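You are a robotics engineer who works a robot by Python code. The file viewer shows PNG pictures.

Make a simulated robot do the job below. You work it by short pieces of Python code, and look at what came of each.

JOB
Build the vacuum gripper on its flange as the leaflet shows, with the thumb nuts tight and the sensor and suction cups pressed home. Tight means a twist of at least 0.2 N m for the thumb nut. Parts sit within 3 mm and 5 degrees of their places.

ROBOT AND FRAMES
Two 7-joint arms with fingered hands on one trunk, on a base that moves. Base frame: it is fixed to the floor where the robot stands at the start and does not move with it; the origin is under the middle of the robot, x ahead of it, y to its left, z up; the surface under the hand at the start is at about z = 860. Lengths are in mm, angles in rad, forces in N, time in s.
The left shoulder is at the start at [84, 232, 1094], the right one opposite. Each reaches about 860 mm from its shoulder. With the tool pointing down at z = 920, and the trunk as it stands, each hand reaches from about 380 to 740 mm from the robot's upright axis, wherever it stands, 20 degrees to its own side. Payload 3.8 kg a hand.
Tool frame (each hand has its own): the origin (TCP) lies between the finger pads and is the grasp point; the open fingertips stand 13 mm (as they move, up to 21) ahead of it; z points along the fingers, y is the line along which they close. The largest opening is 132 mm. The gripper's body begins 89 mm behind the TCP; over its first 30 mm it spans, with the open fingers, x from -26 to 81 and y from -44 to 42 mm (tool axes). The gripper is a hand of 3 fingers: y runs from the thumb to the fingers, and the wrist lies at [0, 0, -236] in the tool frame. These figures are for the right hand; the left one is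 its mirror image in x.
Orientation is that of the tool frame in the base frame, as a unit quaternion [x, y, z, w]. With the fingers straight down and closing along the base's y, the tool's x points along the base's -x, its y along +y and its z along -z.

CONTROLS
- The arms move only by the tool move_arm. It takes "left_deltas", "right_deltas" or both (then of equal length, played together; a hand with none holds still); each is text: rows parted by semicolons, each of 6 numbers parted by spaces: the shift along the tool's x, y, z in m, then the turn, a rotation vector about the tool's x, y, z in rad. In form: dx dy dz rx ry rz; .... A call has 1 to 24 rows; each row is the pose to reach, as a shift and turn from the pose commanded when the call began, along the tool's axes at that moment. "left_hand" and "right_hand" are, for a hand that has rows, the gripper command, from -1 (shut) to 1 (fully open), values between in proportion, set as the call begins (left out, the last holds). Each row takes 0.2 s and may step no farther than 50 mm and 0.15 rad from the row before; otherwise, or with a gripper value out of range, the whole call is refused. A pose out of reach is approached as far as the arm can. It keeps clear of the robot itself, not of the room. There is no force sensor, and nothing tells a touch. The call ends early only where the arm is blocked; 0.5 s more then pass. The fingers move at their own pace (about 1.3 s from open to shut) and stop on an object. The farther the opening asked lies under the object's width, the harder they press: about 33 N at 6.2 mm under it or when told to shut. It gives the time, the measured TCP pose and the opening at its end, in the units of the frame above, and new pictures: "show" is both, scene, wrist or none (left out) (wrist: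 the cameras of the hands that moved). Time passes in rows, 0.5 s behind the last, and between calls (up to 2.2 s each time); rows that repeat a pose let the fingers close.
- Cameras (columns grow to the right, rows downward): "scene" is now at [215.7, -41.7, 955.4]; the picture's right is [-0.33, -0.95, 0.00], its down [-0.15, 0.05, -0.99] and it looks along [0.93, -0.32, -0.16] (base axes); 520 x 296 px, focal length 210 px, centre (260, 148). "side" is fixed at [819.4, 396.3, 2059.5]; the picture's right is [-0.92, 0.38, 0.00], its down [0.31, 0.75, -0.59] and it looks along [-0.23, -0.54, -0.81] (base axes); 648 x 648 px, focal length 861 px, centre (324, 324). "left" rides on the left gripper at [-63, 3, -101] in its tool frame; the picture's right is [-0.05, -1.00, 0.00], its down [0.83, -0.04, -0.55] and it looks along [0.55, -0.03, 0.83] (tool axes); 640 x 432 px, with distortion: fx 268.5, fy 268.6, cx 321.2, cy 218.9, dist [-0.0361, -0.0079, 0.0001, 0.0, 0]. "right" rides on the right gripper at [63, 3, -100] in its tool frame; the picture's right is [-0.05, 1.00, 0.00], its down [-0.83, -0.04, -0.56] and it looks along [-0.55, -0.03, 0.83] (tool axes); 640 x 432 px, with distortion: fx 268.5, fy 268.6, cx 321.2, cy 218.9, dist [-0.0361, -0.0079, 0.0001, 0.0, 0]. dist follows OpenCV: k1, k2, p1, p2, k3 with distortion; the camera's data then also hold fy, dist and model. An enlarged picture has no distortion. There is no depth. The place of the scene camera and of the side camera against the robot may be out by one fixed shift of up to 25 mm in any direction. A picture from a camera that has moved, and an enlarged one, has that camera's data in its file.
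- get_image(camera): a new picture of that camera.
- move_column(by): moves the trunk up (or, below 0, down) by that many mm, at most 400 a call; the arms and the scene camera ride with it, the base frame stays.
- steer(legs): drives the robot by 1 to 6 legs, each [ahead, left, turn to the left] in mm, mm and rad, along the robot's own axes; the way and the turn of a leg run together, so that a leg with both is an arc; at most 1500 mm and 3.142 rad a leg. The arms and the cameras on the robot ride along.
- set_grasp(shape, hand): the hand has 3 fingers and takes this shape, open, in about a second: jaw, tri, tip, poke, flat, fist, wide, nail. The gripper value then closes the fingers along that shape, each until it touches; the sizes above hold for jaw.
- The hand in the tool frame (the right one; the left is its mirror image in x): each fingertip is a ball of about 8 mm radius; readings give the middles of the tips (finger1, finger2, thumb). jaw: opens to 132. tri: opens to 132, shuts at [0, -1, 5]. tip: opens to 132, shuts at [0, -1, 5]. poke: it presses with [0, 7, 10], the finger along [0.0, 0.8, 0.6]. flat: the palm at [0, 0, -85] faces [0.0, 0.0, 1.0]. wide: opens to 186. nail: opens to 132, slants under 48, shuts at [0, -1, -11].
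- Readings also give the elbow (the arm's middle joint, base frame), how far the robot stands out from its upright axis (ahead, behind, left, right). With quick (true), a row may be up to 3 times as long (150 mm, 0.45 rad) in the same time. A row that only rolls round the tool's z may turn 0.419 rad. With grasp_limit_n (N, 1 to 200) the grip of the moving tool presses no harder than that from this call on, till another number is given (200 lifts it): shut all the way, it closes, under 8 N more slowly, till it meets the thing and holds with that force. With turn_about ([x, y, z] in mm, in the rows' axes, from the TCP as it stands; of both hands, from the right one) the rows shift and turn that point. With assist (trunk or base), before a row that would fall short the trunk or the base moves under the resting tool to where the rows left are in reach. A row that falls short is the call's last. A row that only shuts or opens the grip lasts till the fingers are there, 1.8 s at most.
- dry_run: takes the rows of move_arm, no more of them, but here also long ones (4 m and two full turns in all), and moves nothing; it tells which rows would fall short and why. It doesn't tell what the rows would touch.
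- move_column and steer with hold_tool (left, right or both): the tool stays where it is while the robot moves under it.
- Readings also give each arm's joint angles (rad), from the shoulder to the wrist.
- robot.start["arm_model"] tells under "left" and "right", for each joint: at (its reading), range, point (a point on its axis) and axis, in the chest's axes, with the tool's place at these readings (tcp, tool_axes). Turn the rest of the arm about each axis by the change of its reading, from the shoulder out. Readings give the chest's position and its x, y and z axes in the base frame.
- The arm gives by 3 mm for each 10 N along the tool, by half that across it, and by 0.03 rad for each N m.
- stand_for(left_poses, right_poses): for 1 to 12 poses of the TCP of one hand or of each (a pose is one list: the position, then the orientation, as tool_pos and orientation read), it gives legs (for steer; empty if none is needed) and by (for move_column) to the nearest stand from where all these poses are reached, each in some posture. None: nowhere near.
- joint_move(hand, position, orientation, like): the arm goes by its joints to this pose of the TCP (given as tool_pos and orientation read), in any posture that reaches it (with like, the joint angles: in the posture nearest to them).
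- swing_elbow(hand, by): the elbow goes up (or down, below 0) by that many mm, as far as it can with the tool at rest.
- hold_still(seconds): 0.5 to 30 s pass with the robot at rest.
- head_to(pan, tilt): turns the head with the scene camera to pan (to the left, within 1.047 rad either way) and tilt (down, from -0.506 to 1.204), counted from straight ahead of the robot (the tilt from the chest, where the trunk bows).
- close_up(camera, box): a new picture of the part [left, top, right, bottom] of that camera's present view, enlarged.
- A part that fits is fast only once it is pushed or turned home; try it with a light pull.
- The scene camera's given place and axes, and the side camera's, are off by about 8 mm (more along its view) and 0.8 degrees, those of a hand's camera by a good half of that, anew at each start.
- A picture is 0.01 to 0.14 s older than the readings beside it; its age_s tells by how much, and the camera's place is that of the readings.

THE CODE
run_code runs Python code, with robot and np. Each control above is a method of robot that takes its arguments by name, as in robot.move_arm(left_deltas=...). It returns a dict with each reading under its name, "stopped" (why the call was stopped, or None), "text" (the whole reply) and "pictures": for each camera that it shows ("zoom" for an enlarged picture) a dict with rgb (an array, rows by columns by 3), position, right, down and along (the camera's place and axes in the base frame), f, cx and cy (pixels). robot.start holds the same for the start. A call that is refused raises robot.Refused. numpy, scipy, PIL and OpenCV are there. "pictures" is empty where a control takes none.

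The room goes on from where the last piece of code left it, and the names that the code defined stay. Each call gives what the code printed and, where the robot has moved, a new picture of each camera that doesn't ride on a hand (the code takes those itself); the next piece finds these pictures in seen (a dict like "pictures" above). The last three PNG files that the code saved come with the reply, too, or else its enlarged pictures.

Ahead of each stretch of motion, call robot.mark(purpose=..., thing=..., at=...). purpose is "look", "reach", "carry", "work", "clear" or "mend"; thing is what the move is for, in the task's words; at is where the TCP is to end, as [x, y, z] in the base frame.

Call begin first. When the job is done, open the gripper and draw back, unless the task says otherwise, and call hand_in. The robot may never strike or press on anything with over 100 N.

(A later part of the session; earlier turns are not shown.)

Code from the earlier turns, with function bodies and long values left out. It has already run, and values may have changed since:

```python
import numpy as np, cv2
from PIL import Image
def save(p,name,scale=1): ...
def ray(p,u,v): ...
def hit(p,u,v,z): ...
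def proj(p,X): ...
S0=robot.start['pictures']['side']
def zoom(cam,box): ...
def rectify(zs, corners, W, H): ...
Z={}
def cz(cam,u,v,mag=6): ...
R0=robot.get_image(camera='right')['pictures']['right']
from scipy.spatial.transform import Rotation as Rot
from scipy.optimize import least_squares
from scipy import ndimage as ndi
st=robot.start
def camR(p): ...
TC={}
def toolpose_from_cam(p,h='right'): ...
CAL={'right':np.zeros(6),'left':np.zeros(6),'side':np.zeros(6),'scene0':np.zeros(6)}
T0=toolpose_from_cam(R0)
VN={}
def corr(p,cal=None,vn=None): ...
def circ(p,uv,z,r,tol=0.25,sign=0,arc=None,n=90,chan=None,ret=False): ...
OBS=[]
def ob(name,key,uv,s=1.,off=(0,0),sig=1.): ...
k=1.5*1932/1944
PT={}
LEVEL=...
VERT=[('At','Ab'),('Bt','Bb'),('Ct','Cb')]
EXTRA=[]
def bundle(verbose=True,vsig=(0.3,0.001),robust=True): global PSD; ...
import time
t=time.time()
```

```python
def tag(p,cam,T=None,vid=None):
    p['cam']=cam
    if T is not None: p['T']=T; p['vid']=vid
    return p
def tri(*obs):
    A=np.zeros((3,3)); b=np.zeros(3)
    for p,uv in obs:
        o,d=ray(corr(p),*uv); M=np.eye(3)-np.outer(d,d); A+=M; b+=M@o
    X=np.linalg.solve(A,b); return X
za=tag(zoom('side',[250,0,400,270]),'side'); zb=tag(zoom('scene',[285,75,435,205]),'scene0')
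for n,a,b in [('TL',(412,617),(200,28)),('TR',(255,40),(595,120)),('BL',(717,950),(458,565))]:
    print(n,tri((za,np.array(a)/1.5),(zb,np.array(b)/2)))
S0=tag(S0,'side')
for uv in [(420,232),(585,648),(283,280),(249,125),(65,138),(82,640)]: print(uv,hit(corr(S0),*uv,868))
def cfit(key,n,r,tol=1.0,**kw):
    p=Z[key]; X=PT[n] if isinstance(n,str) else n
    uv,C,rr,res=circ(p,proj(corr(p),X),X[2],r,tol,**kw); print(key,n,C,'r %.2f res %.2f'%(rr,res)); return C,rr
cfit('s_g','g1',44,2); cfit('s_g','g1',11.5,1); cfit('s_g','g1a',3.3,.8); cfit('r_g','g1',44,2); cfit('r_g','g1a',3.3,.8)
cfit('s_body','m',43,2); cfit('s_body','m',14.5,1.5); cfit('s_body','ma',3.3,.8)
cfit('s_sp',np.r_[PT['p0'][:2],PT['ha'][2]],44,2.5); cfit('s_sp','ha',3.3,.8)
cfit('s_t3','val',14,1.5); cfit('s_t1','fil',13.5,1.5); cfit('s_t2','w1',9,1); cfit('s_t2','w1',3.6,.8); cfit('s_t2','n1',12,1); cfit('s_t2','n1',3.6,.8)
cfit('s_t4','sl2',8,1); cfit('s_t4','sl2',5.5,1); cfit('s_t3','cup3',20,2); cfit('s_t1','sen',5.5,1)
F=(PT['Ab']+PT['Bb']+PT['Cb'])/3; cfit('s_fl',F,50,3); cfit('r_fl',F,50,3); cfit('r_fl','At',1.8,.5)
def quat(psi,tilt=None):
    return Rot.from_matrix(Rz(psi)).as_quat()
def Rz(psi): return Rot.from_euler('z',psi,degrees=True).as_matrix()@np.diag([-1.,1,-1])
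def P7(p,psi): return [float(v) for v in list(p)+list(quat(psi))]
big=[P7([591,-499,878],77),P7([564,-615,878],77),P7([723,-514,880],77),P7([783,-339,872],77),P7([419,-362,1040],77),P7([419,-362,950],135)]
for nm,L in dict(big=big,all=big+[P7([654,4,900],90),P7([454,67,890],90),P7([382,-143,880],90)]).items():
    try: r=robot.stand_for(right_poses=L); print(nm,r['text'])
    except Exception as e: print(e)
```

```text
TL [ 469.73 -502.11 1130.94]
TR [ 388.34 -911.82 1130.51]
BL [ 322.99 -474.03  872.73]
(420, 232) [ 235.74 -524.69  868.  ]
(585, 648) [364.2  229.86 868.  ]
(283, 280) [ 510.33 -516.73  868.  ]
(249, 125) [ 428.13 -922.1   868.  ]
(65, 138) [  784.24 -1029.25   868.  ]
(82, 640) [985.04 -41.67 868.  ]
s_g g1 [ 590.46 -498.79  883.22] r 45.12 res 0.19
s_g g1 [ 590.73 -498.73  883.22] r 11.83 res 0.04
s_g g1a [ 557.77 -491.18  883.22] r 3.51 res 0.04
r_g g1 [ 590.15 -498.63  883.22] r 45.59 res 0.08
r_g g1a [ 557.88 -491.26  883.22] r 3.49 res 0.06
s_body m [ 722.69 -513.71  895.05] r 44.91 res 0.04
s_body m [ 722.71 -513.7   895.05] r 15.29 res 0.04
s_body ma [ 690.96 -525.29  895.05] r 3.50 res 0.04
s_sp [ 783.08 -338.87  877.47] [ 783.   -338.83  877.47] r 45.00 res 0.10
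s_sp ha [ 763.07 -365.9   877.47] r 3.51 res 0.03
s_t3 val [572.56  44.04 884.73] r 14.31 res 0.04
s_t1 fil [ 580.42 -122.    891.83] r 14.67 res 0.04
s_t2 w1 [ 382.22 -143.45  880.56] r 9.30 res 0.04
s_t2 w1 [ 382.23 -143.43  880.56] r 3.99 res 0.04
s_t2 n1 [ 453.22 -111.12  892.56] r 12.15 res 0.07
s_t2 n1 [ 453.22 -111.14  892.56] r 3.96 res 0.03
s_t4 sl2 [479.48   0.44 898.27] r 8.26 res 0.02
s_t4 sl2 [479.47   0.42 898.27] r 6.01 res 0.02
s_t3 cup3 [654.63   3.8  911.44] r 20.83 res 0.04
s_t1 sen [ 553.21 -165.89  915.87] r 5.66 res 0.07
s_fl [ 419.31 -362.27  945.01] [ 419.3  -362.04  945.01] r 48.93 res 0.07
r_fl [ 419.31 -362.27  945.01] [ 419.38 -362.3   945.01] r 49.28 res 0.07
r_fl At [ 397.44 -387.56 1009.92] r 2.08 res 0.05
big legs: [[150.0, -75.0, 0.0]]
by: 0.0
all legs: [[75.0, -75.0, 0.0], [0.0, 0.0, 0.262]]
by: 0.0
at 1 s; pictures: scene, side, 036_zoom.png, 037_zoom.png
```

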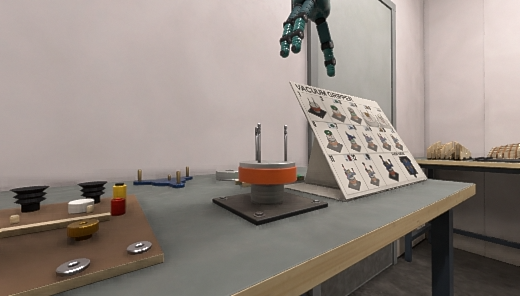

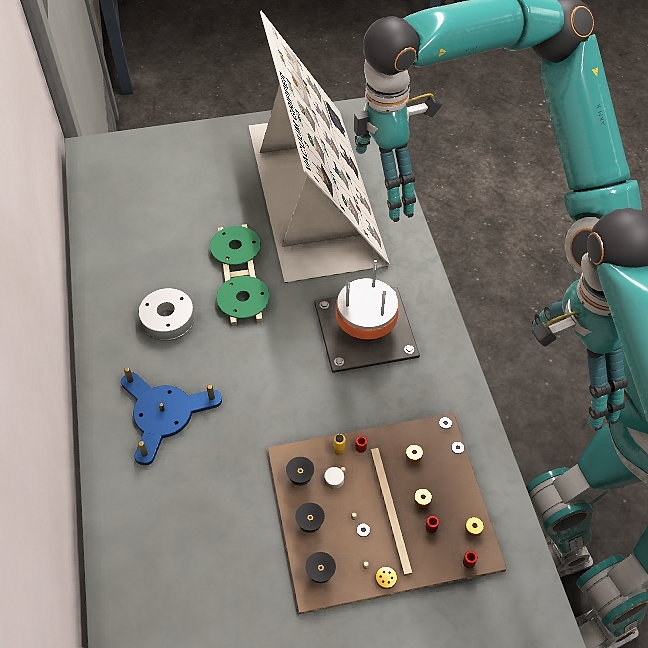

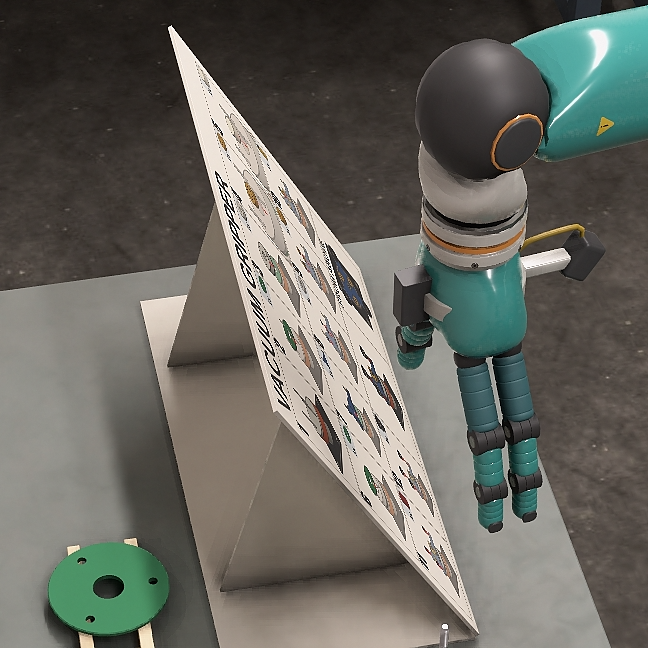

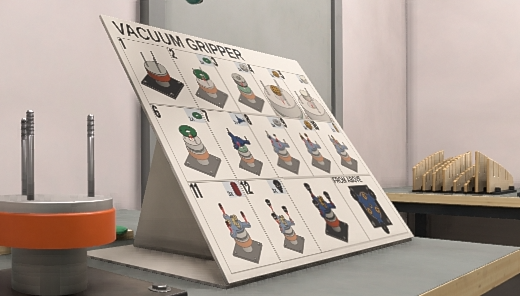

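```python
L0=robot.get_image(camera='left')['pictures']['left']; save(L0,'a.png',2)
save(zoom('side',[440,250,648,648]),'b.png',1.6)
save(zoom('side',[400,0,648,300]),'c.png',1.6)
```

```text
at 1 s; pictures: a.png, b.png, c.png
```

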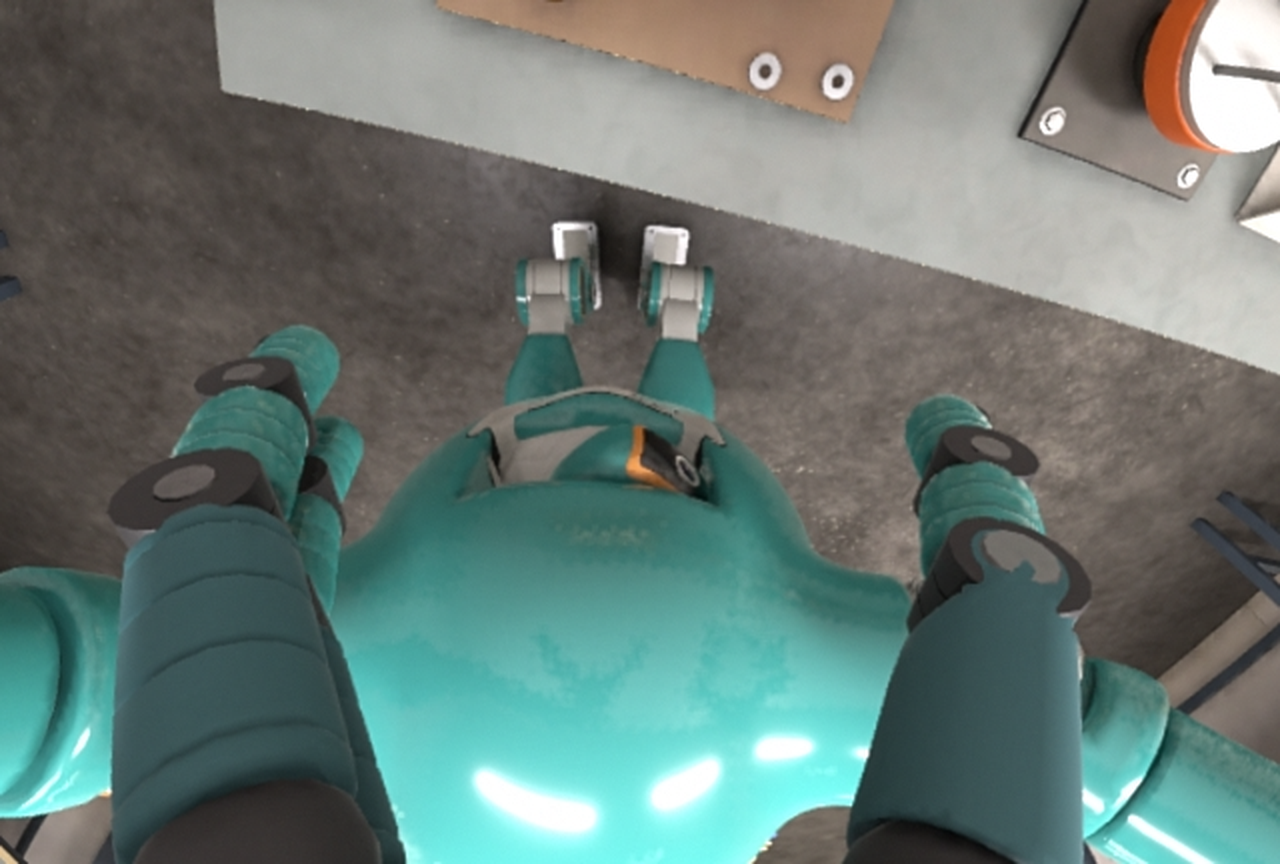

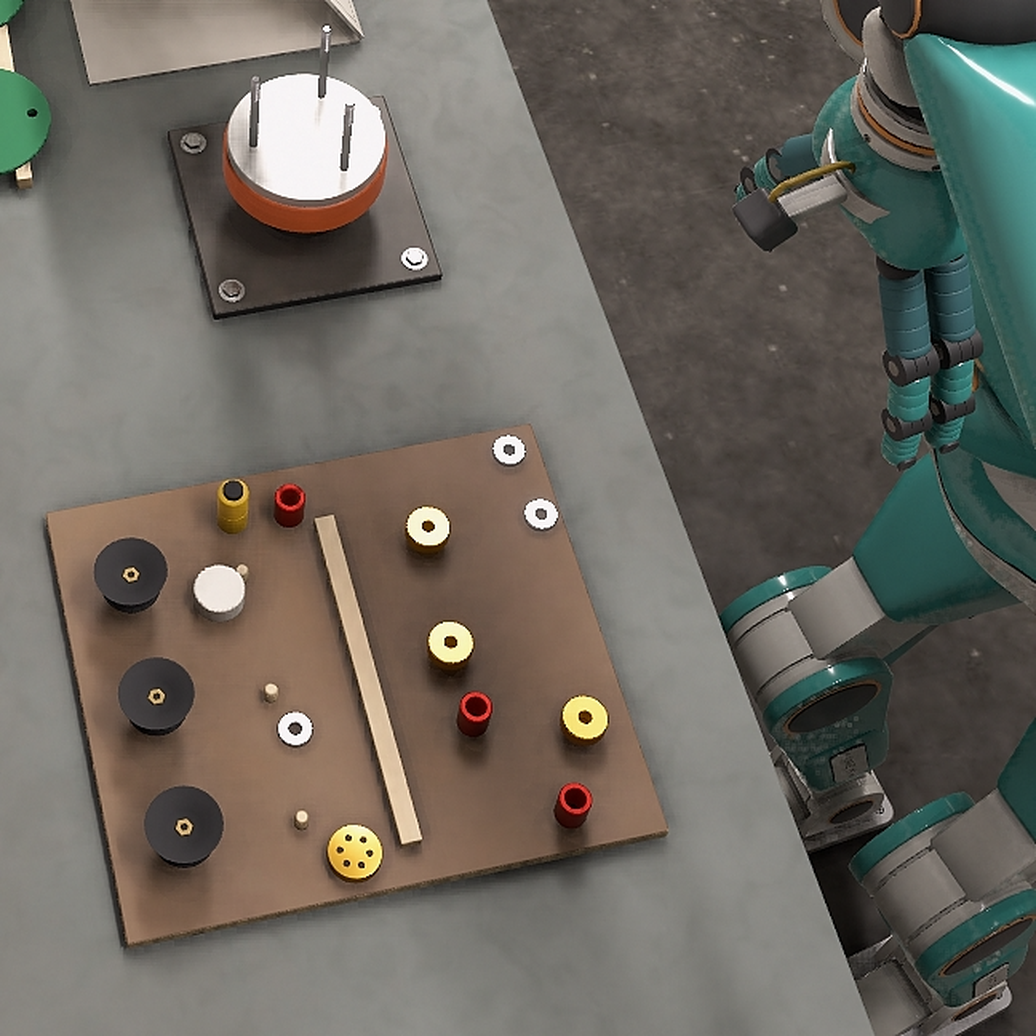

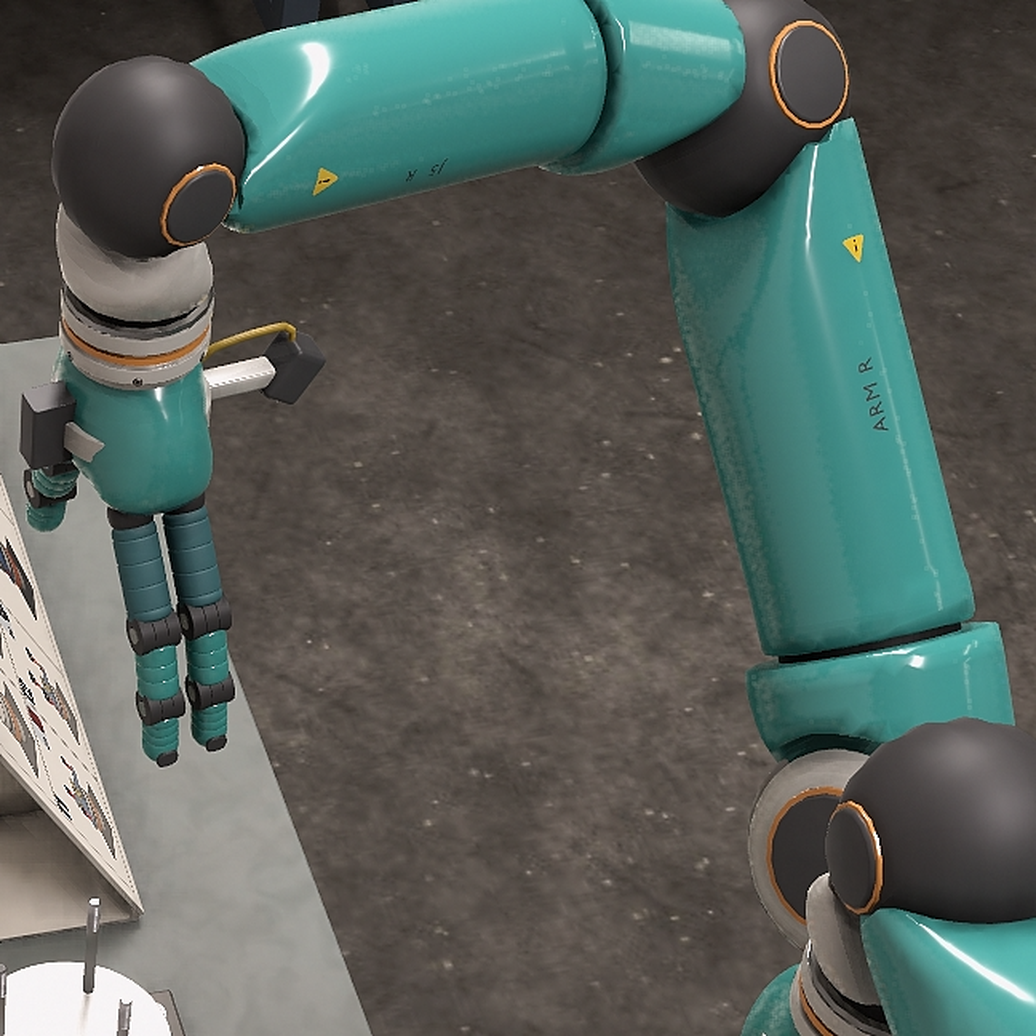

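```python
AM=st['arm_model']
def fk_chest(q,h='right'):
    m=AM[h]; R=np.eye(3); t=np.zeros(3); pts=[]; axs=[]
    for i in range(7):
        a=np.array(m['axis'][i]); a=a/np.linalg.norm(a); p=np.array(m['point'][i])
        pts.append(R@p+t); axs.append(R@a)
        Ri=Rot.from_rotvec(a*(q[i]-m['at'][i])).as_matrix()
        t=R@(p-Ri@p)+t; R=R@Ri
    return R@np.array(m['tcp'])+t, R@np.array(m['tool_axes']).T, np.array(pts), np.array(axs)
def chest_at(x,y,hd,up=0,c0=np.array([42.5,0,1073.5]),pitch=0.467):
    Rb=Rot.from_euler('z',hd).as_matrix(); return np.array([x,y,up])+Rb@c0, Rb@Rot.from_euler('y',pitch).as_matrix()
def fk(q,ch,h='right'):
    p,R,pts,axs=fk_chest(q,h); return ch[0]+ch[1]@p, ch[1]@R, ch[0]+pts@ch[1].T, axs@ch[1].T
def ik(p,R,ch,q0,h='right',elb=None,w=0.0):
    lo,hi=np.array(AM[h]['range']).T
    def f(q):
        P,RR,pts,_=fk(q,ch,h); r=[P-p,300*Rot.from_matrix(RR@R.T).as_rotvec(),0.05*(q-q0)]
        if elb is not None: r.append(w*(pts[3]-elb))
        return np.concatenate(r)
    s=least_squares(f,np.clip(q0,lo+1e-3,hi-1e-3),bounds=(lo,hi)); return s.x,np.linalg.norm(s.fun[:6])
TL=np.array([469.7,-502.1,1131]);TR=np.array([388.3,-911.8,1131]);BL=np.array([323,-474,873.])
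def leaf_dist(X):
    X=np.atleast_2d(X); e1=TR-TL; e2=BL-TL
    a=np.clip((X-TL)@e1/(e1@e1),0,1); b=np.clip((X-TL)@e2/(e2@e2),0,1)
    return np.linalg.norm(X-(TL+a[:,None]*e1+b[:,None]*e2),axis=1)
def seg(a,b,n=25): return a+np.linspace(0,1,n)[:,None]*(b-a)
def armclear(q,ch):
    P,R,pts,_=fk(q,ch); return min(leaf_dist(seg(pts[3],pts[5])).min(),leaf_dist(seg(pts[1],pts[3])).min())
q0=np.array(AM['right']['at']); ch0=chest_at(-1.2,0,0)
print(fk(q0,ch0)[0],fk(q0,ch0)[2])
tg=dict(g2=([564,-615,878],77),g1=([591,-499,878],77),m=([723,-514,880],77),sp=([783,-339,872],77),fl=([419,-362,1040],100),cup3=([654,4,905],90),w1=([382,-143,880],90),sl3=([454,67,890],90))
for stand in [(75,-75,0.262,0),(75,-75,0.262,100),(60,-130,0.45,0),(60,-130,0.45,100),(100,-30,0.1,100),(110,0,0,100)]:
    ch=chest_at(*stand); print(stand,'shoulder',fk(q0,ch)[2][1])
    for n,(p,psi) in tg.items():
        p=np.array(p,float); sh=fk(q0,ch)[2][1]
        q,e=ik(p,Rz(psi),ch,np.array([1.8,1.8,-1,1.3,-0.3,1.0,0.5]),elb=(p+sh)/2+[0,0,1500],w=0.03)
        print('  ',n,'err %.1f'%e,q,'elbow',fk(q,ch)[2][3].round(),'clear %.0f'%armclear(q,ch))
r=robot.dry_run(right_deltas='-0.1 0.1 0.05 0 0 -1.0'); print(r['text'])
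```

```text
[ 369.47 -441.8  1128.21] [[  59.16 -173.9  1064.5 ]
 [  75.39 -241.   1063.37]
 [  68.15 -310.2  1130.52]
 [  80.05 -468.5  1293.62]
 [ 172.48 -474.2  1330.57]
 [ 369.37 -441.8  1364.57]
 [ 369.41 -441.8  1309.56]]
(75, -75, 0.262, 0) shoulder [ 211.4  -287.94 1063.37]
   g2 err 1.0 [-0.01  2.55 -0.83  1.52  0.    0.87 -0.49] elbow [ 377. -451. 1282.] clear 57
   g1 err 0.5 [ 0.13  2.57 -0.56  1.74 -0.38  0.81  0.04] elbow [ 361. -445. 1299.] clear 67
   m err 0.4 [ 2.51  1.55 -2.57  1.12 -0.9   1.23  0.23] elbow [ 436. -492. 1197.] clear 55
   sp err 1.1 [ 2.43  1.15 -2.57  1.05 -0.66  1.16  0.44] elbow [ 503. -382. 1207.] clear 145
   fl err 1.7 [ 1.39  2.57 -0.58  2.33 -0.72  1.52  0.5 ] elbow [ 175. -532. 1272.] clear 204
   cup3 err 1.1 [ 2.73  0.53 -2.57  1.35 -0.38  0.99  0.81] elbow [ 463. -181. 1281.] clear 291
   w1 err 25.5 [ 2.97  0.98 -2.39  2.51 -1.11  0.74  1.75] elbow [ 428. -327. 1335.] clear 255
   sl3 err 0.4 [ 2.97  0.38 -2.35  1.85 -0.44  0.72  1.32] elbow [ 388. -140. 1333.] clear 294
(75, -75, 0.262, 100) shoulder [ 211.4  -287.94 1163.37]
   g2 err 1.1 [-0.31  2.41 -0.58  1.51  0.    0.67 -0.49] elbow [ 405. -478. 1329.] clear 76
   g1 err 0.9 [-0.3   2.57 -0.39  1.71 -0.14  0.56 -0.14] elbow [ 421. -430. 1352.] clear 92
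   m err 0.8 [ 2.23  1.46 -2.57  1.11 -0.74  0.99  0.17] elbow [ 463. -478. 1262.] clear 113
   sp err 1.3 [ 2.22  1.07 -2.57  1.03 -0.58  0.97  0.41] elbow [ 523. -369. 1257.] clear 187
   fl err 5.9 [ 1.21  2.57 -0.76  2.51 -0.91  1.14  0.51] elbow [ 198. -520. 1388.] clear 207
   cup3 err 1.2 [ 2.55  0.47 -2.57  1.36 -0.44  0.81  0.86] elbow [ 490. -165. 1328.] clear 325
   w1 err 17.9 [ 2.76  0.63 -2.57  2.51 -1.81  0.39  2.4 ] elbow [ 465. -213. 1392.] clear 327
   sl3 err 0.9 [ 2.91  0.08 -2.56  1.83 -0.01  0.44  0.97] elbow [ 366.  -60. 1383.] clear 335
(60, -130, 0.45, 0) shoulder [ 233.79 -313.69 1063.37]
   g2 err 0.8 [ 0.23  2.57 -1.16  1.71  0.    0.79 -0.49] elbow [ 388. -462. 1303.] clear 66
   g1 err 0.2 [ 0.41  2.57 -0.88  1.9  -0.46  0.76  0.15] elbow [ 368. -469. 1312.] clear 69
   m err 1.5 [ 2.74  1.88 -2.57  1.28 -1.22  1.36  0.44] elbow [ 432. -548. 1169.] clear 32
   sp err 0.6 [ 2.5   1.38 -2.57  1.2  -0.83  1.15  0.61] elbow [ 514. -422. 1211.] clear 115
   fl err 2.3 [ 1.65  2.57 -0.7   2.42 -0.73  1.64  0.75] elbow [ 228. -585. 1236.] clear 187
   cup3 err 1.0 [ 2.69  0.67 -2.57  1.37 -0.48  1.01  0.94] elbow [ 485. -204. 1277.] clear 261
   w1 err 23.6 [ 2.97  1.01 -2.41  2.51 -1.13  0.75  1.92] elbow [ 456. -322. 1332.] clear 239
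   sl3 err 0.4 [ 2.97  0.39 -2.49  1.8  -0.32  0.72  1.29] elbow [ 384. -139. 1332.] clear 264
(60, -130, 0.45, 100) shoulder [ 233.79 -313.69 1163.37]
   g2 err 1.0 [ 0.03  2.37 -0.99  1.7   0.    0.57 -0.48] elbow [ 423. -494. 1350.] clear 85
   g1 err 0.9 [-0.15  2.55 -0.65  1.88  0.01  0.46 -0.22] elbow [ 447. -430. 1368.] clear 99
   m err 0.3 [ 2.34  1.75 -2.57  1.29 -0.98  1.    0.36] elbow [ 463. -524. 1263.] clear 113
   sp err 0.9 [ 2.26  1.29 -2.57  1.19 -0.73  0.93  0.56] elbow [ 538. -402. 1269.] clear 171
   fl err 28.8 [ 1.4   2.57 -0.9   2.51 -0.91  1.28  0.67] elbow [ 247. -566. 1364.] clear 203
   cup3 err 1.1 [ 2.52  0.62 -2.57  1.38 -0.53  0.82  0.98] elbow [ 509. -184. 1326.] clear 297
   w1 err 16.4 [ 2.73  0.69 -2.57  2.51 -1.8   0.43  2.53] elbow [ 479. -210. 1388.] clear 303
   sl3 err 1.0 [ 2.8   0.23 -2.57  1.8  -0.28  0.48  1.26] elbow [ 396.  -87. 1377.] clear 305
(100, -30, 0.1, 100) shoulder [ 200.27 -262.15 1163.37]
   g2 err 0.7 [ 2.42  1.87 -2.57  1.4  -1.14  1.03  0.09] elbow [ 310. -553. 1258.] clear 41
   g1 err 0.7 [ 2.49  1.75 -2.57  1.67 -1.25  0.97  0.48] elbow [ 342. -535. 1275.] clear 53
   m err 1.4 [ 2.18  1.26 -2.57  0.97 -0.6   1.02  0.03] elbow [ 463. -446. 1252.] clear 112
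   sp err 1.7 [ 2.21  0.91 -2.57  0.93 -0.51  1.    0.31] elbow [ 516. -346. 1247.] clear 199
   fl err 1.2 [ 1.02  2.57 -0.62  2.46 -0.87  1.06  0.35] elbow [ 176. -476. 1406.] clear 208
   cup3 err 1.2 [ 2.61  0.35 -2.57  1.39 -0.36  0.78  0.76] elbow [ 480. -147. 1334.] clear 349
   w1 err 22.7 [ 2.78  0.56 -2.57  2.51 -1.83  0.34  2.3 ] elbow [ 456. -206. 1396.] clear 346
   sl3 err 0.9 [ 2.97  0.03 -2.47  1.89 -0.02  0.4   0.92] elbow [ 366.  -48. 1389.] clear 358
(110, 0, 0, 100) shoulder [ 186.59 -241.   1163.37]
   g2 err 0.4 [ 2.32  1.67 -2.57  1.28 -0.93  0.98 -0.06] elbow [ 324. -520. 1266.] clear 45
   g1 err 0.4 [ 2.43  1.58 -2.57  1.57 -1.11  0.92  0.36] elbow [ 346. -504. 1285.] clear 56
   m err 2.1 [ 2.12  1.11 -2.57  0.79 -0.48  1.09 -0.08] elbow [ 462. -417. 1232.] clear 110
   sp err 2.2 [ 2.17  0.8  -2.57  0.79 -0.44  1.06  0.22] elbow [ 507. -324. 1229.] clear 206
   fl err 0.8 [ 0.86  2.57 -0.5   2.38 -0.83  1.02  0.22] elbow [ 168. -443. 1416.] clear 208
   cup3 err 1.2 [ 2.63  0.29 -2.57  1.38 -0.31  0.77  0.68] elbow [ 469. -133. 1335.] clear 370
   w1 err 21.8 [ 2.77  0.59 -2.57  2.51 -1.82  0.36  2.17] elbow [ 449. -220. 1394.] clear 352
   sl3 err 0.8 [ 2.97  0.05 -2.41  1.93 -0.16  0.38  0.99] elbow [ 373.  -47. 1392.] clear 380
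every row is in reach
right fingertips at the last pose, as now bent (base frame): [[400.0, -312.0, 1074.0], [413.0, -292.0, 1074.0], [532.0, -382.0, 1075.0]]
at 1 s; pictures: scene, side
```

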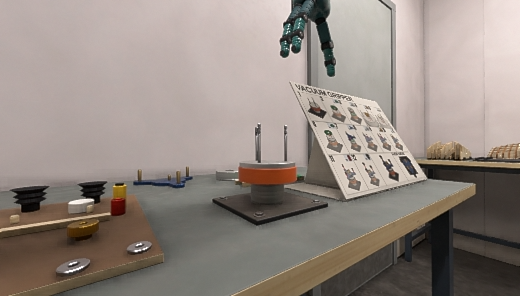

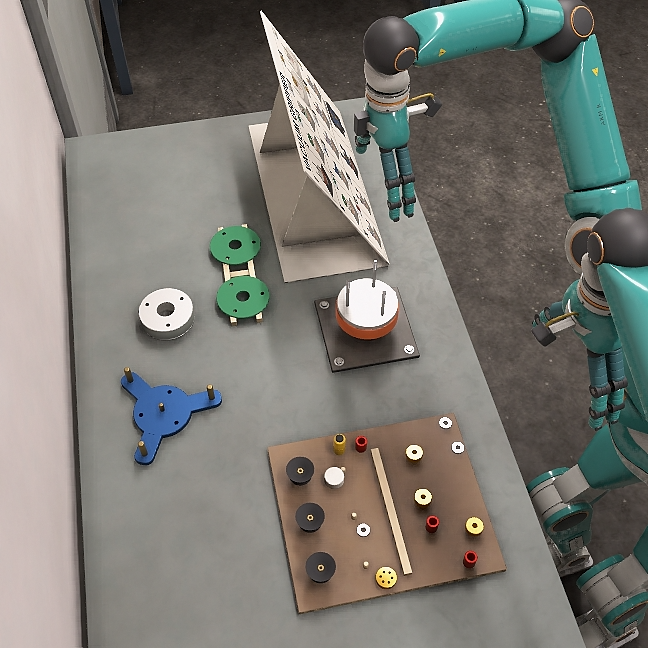

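```python
robot.mark(purpose='reach',thing='gasket',at=[591,-499,882])
r=robot.move_column(by=90); print(r['text']); last=r
```

```text
clock: 3.0
left_tool_pos: [305.7, -21.9, 1247.1]
left_orientation: [0.0, 1.0, -0.001, -0.001]
left_opening: 132.0
left_shape: jaw
left_fingertips: [[-11.5, 74.1, 5.1], [11.0, 73.9, 5.4], [-0.1, -75.1, 4.0]]
left_joint angles: [2.22, 0.625, -0.934, 1.63, -1.002, 1.95, 0.14]
left_elbow: [316.7, 250.5, 1358.0]
right_tool_pos: [371.6, -443.0, 1216.4]
right_orientation: [0.0, 1.0, -0.001, -0.002]
right_opening: 132.0
right_shape: jaw
right_fingertips: [[12.6, 74.2, 4.8], [-12.2, 73.9, 5.3], [-0.1, -75.0, 3.2]]
right_joint angles: [0.15, 2.524, 0.019, 1.489, -0.623, 1.593, 1.581]
right_elbow: [76.4, -428.5, 1427.5]
trunk travel left (down, up): [-465.0, 17.0]
robot x, y, heading: [-1.1, -0.2, -0.001]
stands out: [410.0, 280.0, 316.0, 528.0]
chest position: [-0.0, -0.2, 1169.0]
chest axes: [[0.9791, 0.0001, -0.2032], [-0.0001, 1.0, 0.0002], [0.2032, -0.0002, 0.9791]]
head pan, tilt: [-0.799, 0.0]
at 3 s; pictures: scene, side
```

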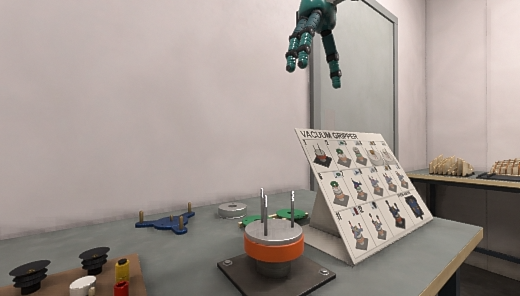

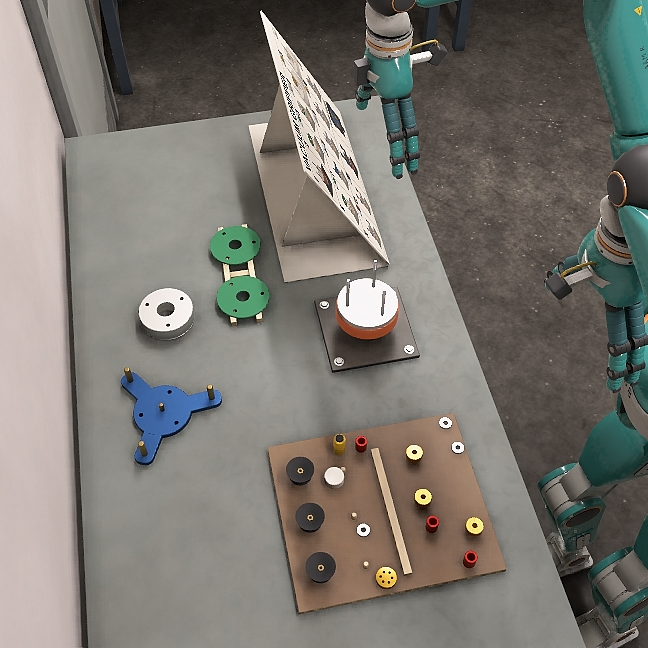

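```python
nv=[0]
def view(h='right'):
    p=robot.get_image(camera=h)['pictures'][h]; nv[0]+=1
    return tag(p,h,toolpose_from_cam(p,h),'v%d'%nv[0])
def vz(v,X,mag=6):
    """enlarged picture of the camera of picture v, centred on the point X"""
    u,w=proj(corr(v),X); cam=v['cam'] if not v['cam'].startswith('scene') else 'scene'
    z=cz(cam,u,w,mag); z['cam']=v['cam']
    if 'T' in v: z['T']=v['T']; z['vid']=v['vid']
    return z
def draw(p,pts,s=2,circles=(),names=False):
    im=np.array(Image.fromarray(p['rgb']).resize((int(p['rgb'].shape[1]*s),int(p['rgb'].shape[0]*s)),Image.LANCZOS)); q=corr(p)
    for X in pts:
        nm=X if isinstance(X,str) else None
        u,v=proj(q,PT[X] if nm else X)*s-0.5
        if abs(u)<5000 and abs(v)<5000:
            cv2.drawMarker(im,(int(round(u)),int(round(v))),(255,0,255),cv2.MARKER_CROSS,9,1)
            if nm and names: cv2.putText(im,nm,(int(u)+6,int(v)-6),0,0.45,(255,255,0),1)
    for c in circles:
        C,r=c[0],c[1]; a=np.linspace(0,2*np.pi,48 if r<20 else 120); w=proj(q,np.array(C)+np.c_[r*np.cos(a),r*np.sin(a),0*a])*s-0.5
        for u,v in w:
            if abs(u)<5000 and abs(v)<5000: cv2.circle(im,(int(round(u*16)),int(round(v*16))),12,c[2] if len(c)>2 else (255,255,0),-1,cv2.LINE_AA,4)
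    return im
V1=view(); print(V1['T'][0],seen['scene']['position'])
Z['v1_fl']=vz(V1,F+[0,0,0],3.2); Z['v1_g']=vz(V1,(PT['g1']+PT['m'])/2,4.5); Z['v1_sp']=vz(V1,PT['p0'],6)
save(draw(Z['v1_fl'],list(PT)),'a.png'); save(draw(Z['v1_g'],list(PT)),'b.png')
L1=robot.get_image(camera='left')['pictures']['left']; save(L1,'c.png',2)
```

```text
[ 368.84 -440.55 1216.81] [ 196.3  -90.2 1092.8]
at 3 s; pictures: a.png, b.png, c.png
```

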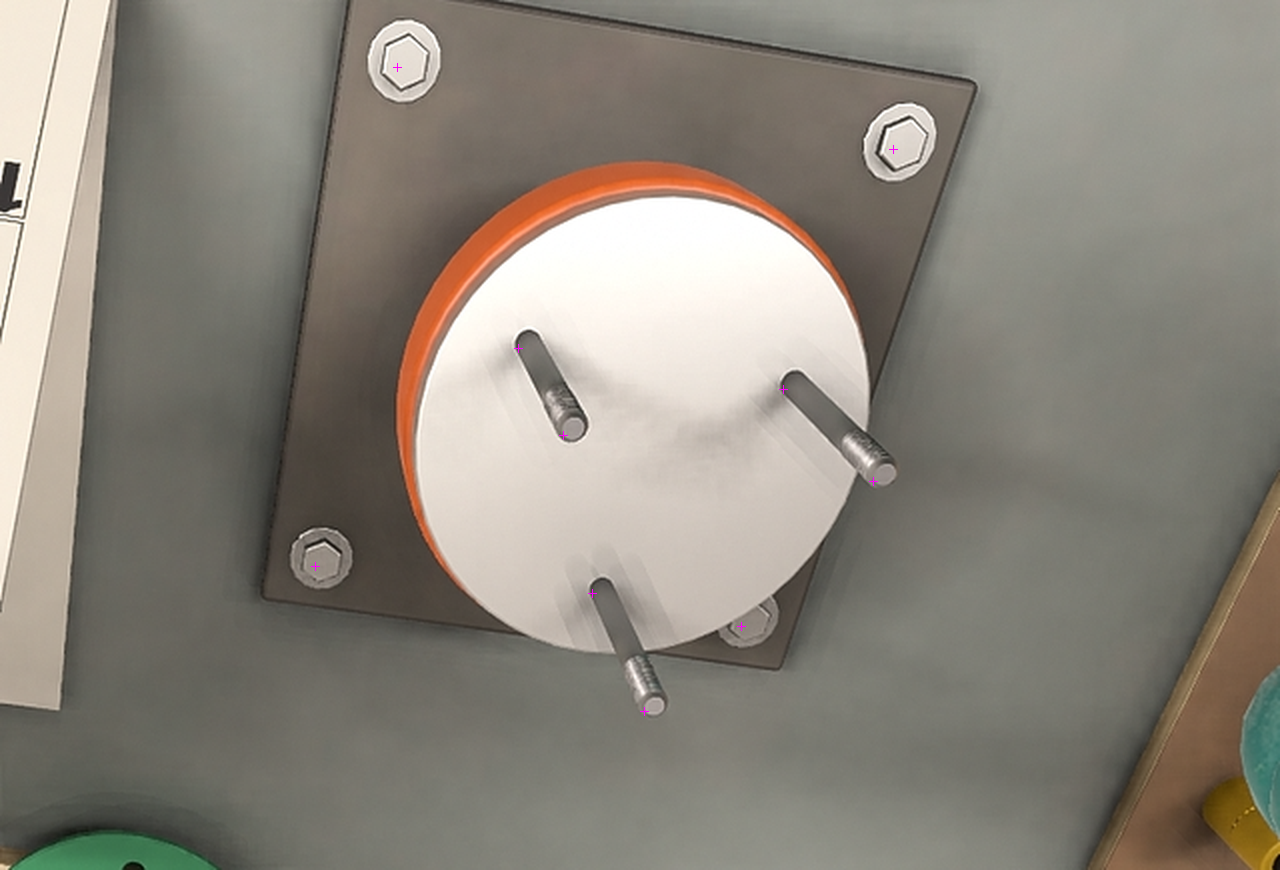

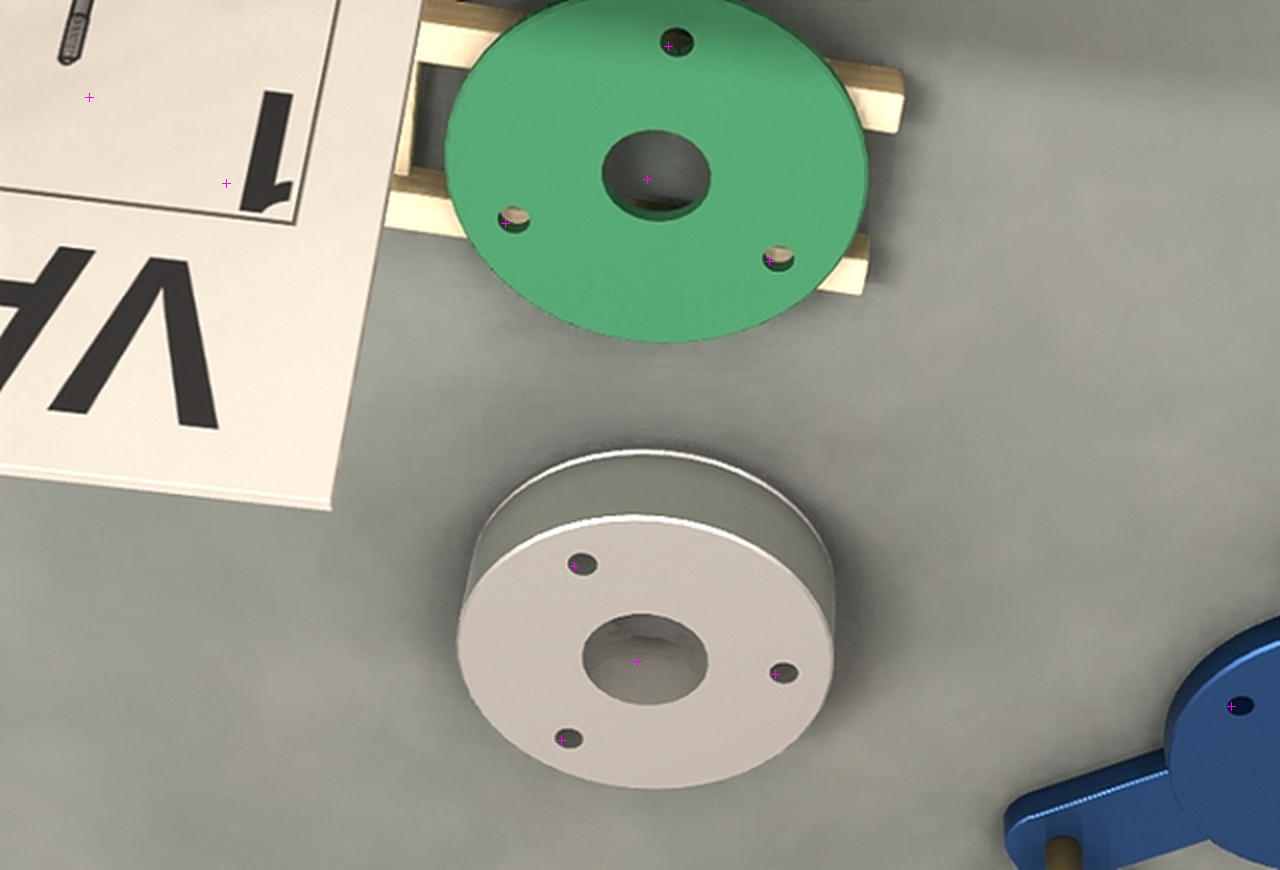

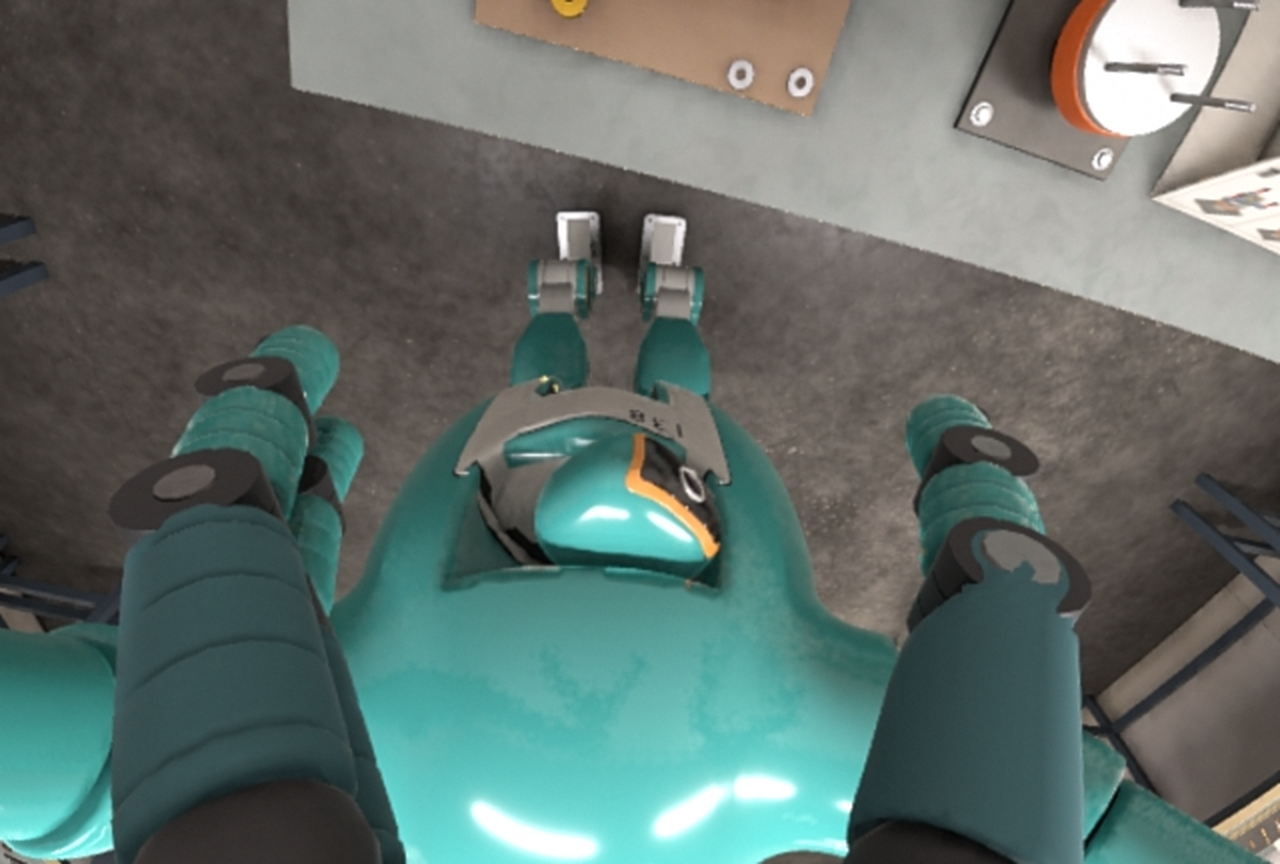

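```python
for n,uv in dict(At=(573,428),Ab=(527,342),Ct=(884,474),Cb=(792,383),Bt=(654,706),Bb=(601,589),b4=(405,62),b3=(904,143),b1=(323,561)).items(): ob(n,'v1_fl',uv,2)
for n,uv in dict(g1a=(677,42),g1b=(514,219),g1c=(778,258),g1=(656,175),ma=(582,564),mb=(569,738),mc=(784,673),m=(645,658),ha=(1240,705)).items(): ob(n,'v1_g',uv,2)
bundle(vsig=(0.7,0.003))
print(PT['At'],PT['g1'],PT['ha'])
def tool2base(v,x):
    e=VN.get(v.get('vid'),np.zeros(6)); return v['T'][0]+e[:3]+Rot.from_rotvec(e[3:]).as_matrix()@v['T'][1]@np.array(x,float)
def ball(p,X,r=8):
    q=corr(p); d=X-q['position']; L=np.linalg.norm(d); d/=L; a=np.cross(d,[0.3,0.2,1]); a/=np.linalg.norm(a); b=np.cross(d,a)
    t=np.linspace(0,2*np.pi,40); rr=r*np.sqrt(1-(r/L)**2); return X-d*r*r/L+rr*(np.outer(np.cos(t),a)+np.outer(np.sin(t),b))
ims=[]
for t in last['right_fingertips']:
    X=tool2base(V1,t); z=vz(V1,X,5); ims.append(draw(z,list(ball(z,X)),1))
save(np.hstack(ims),'a.png')
s=tag(zoom('side',[340,70,440,190]),'side'); save(draw(s,sum([list(ball(s,tool2base(V1,t))[::2]) for t in last['right_fingertips']],[]),1.8),'b.png')
```

```text
right [-0.96 -0.23 -0.22] [ 0.34 -0.68 -0.03] sd [2.9  2.91 2.89] [0.14 0.14 0.27]
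scene0 [-16.22   9.42  -6.93] [ 0.45 -0.29 -0.31] sd [3.62 4.11 4.09] [0.1  0.08 0.28]
side [-7.57 -3.84  3.06] [ 0.4  -0.17 -0.15] sd [6.7  7.97 7.76] [0.11 0.11 0.28]
v0 [-0.62  0.49  0.1 ] [ 0.39 -1.85  0.54]
v1 [ 0.68 -0.5  -0.09] [-1.83 -1.03 -0.37]
rms 0.28507580559606904 []
[ 396.51 -387.35 1009.68] [ 590.38 -498.59  882.84] [ 762.87 -365.62  877.11]
at 3 s; pictures: a.png, b.png
```

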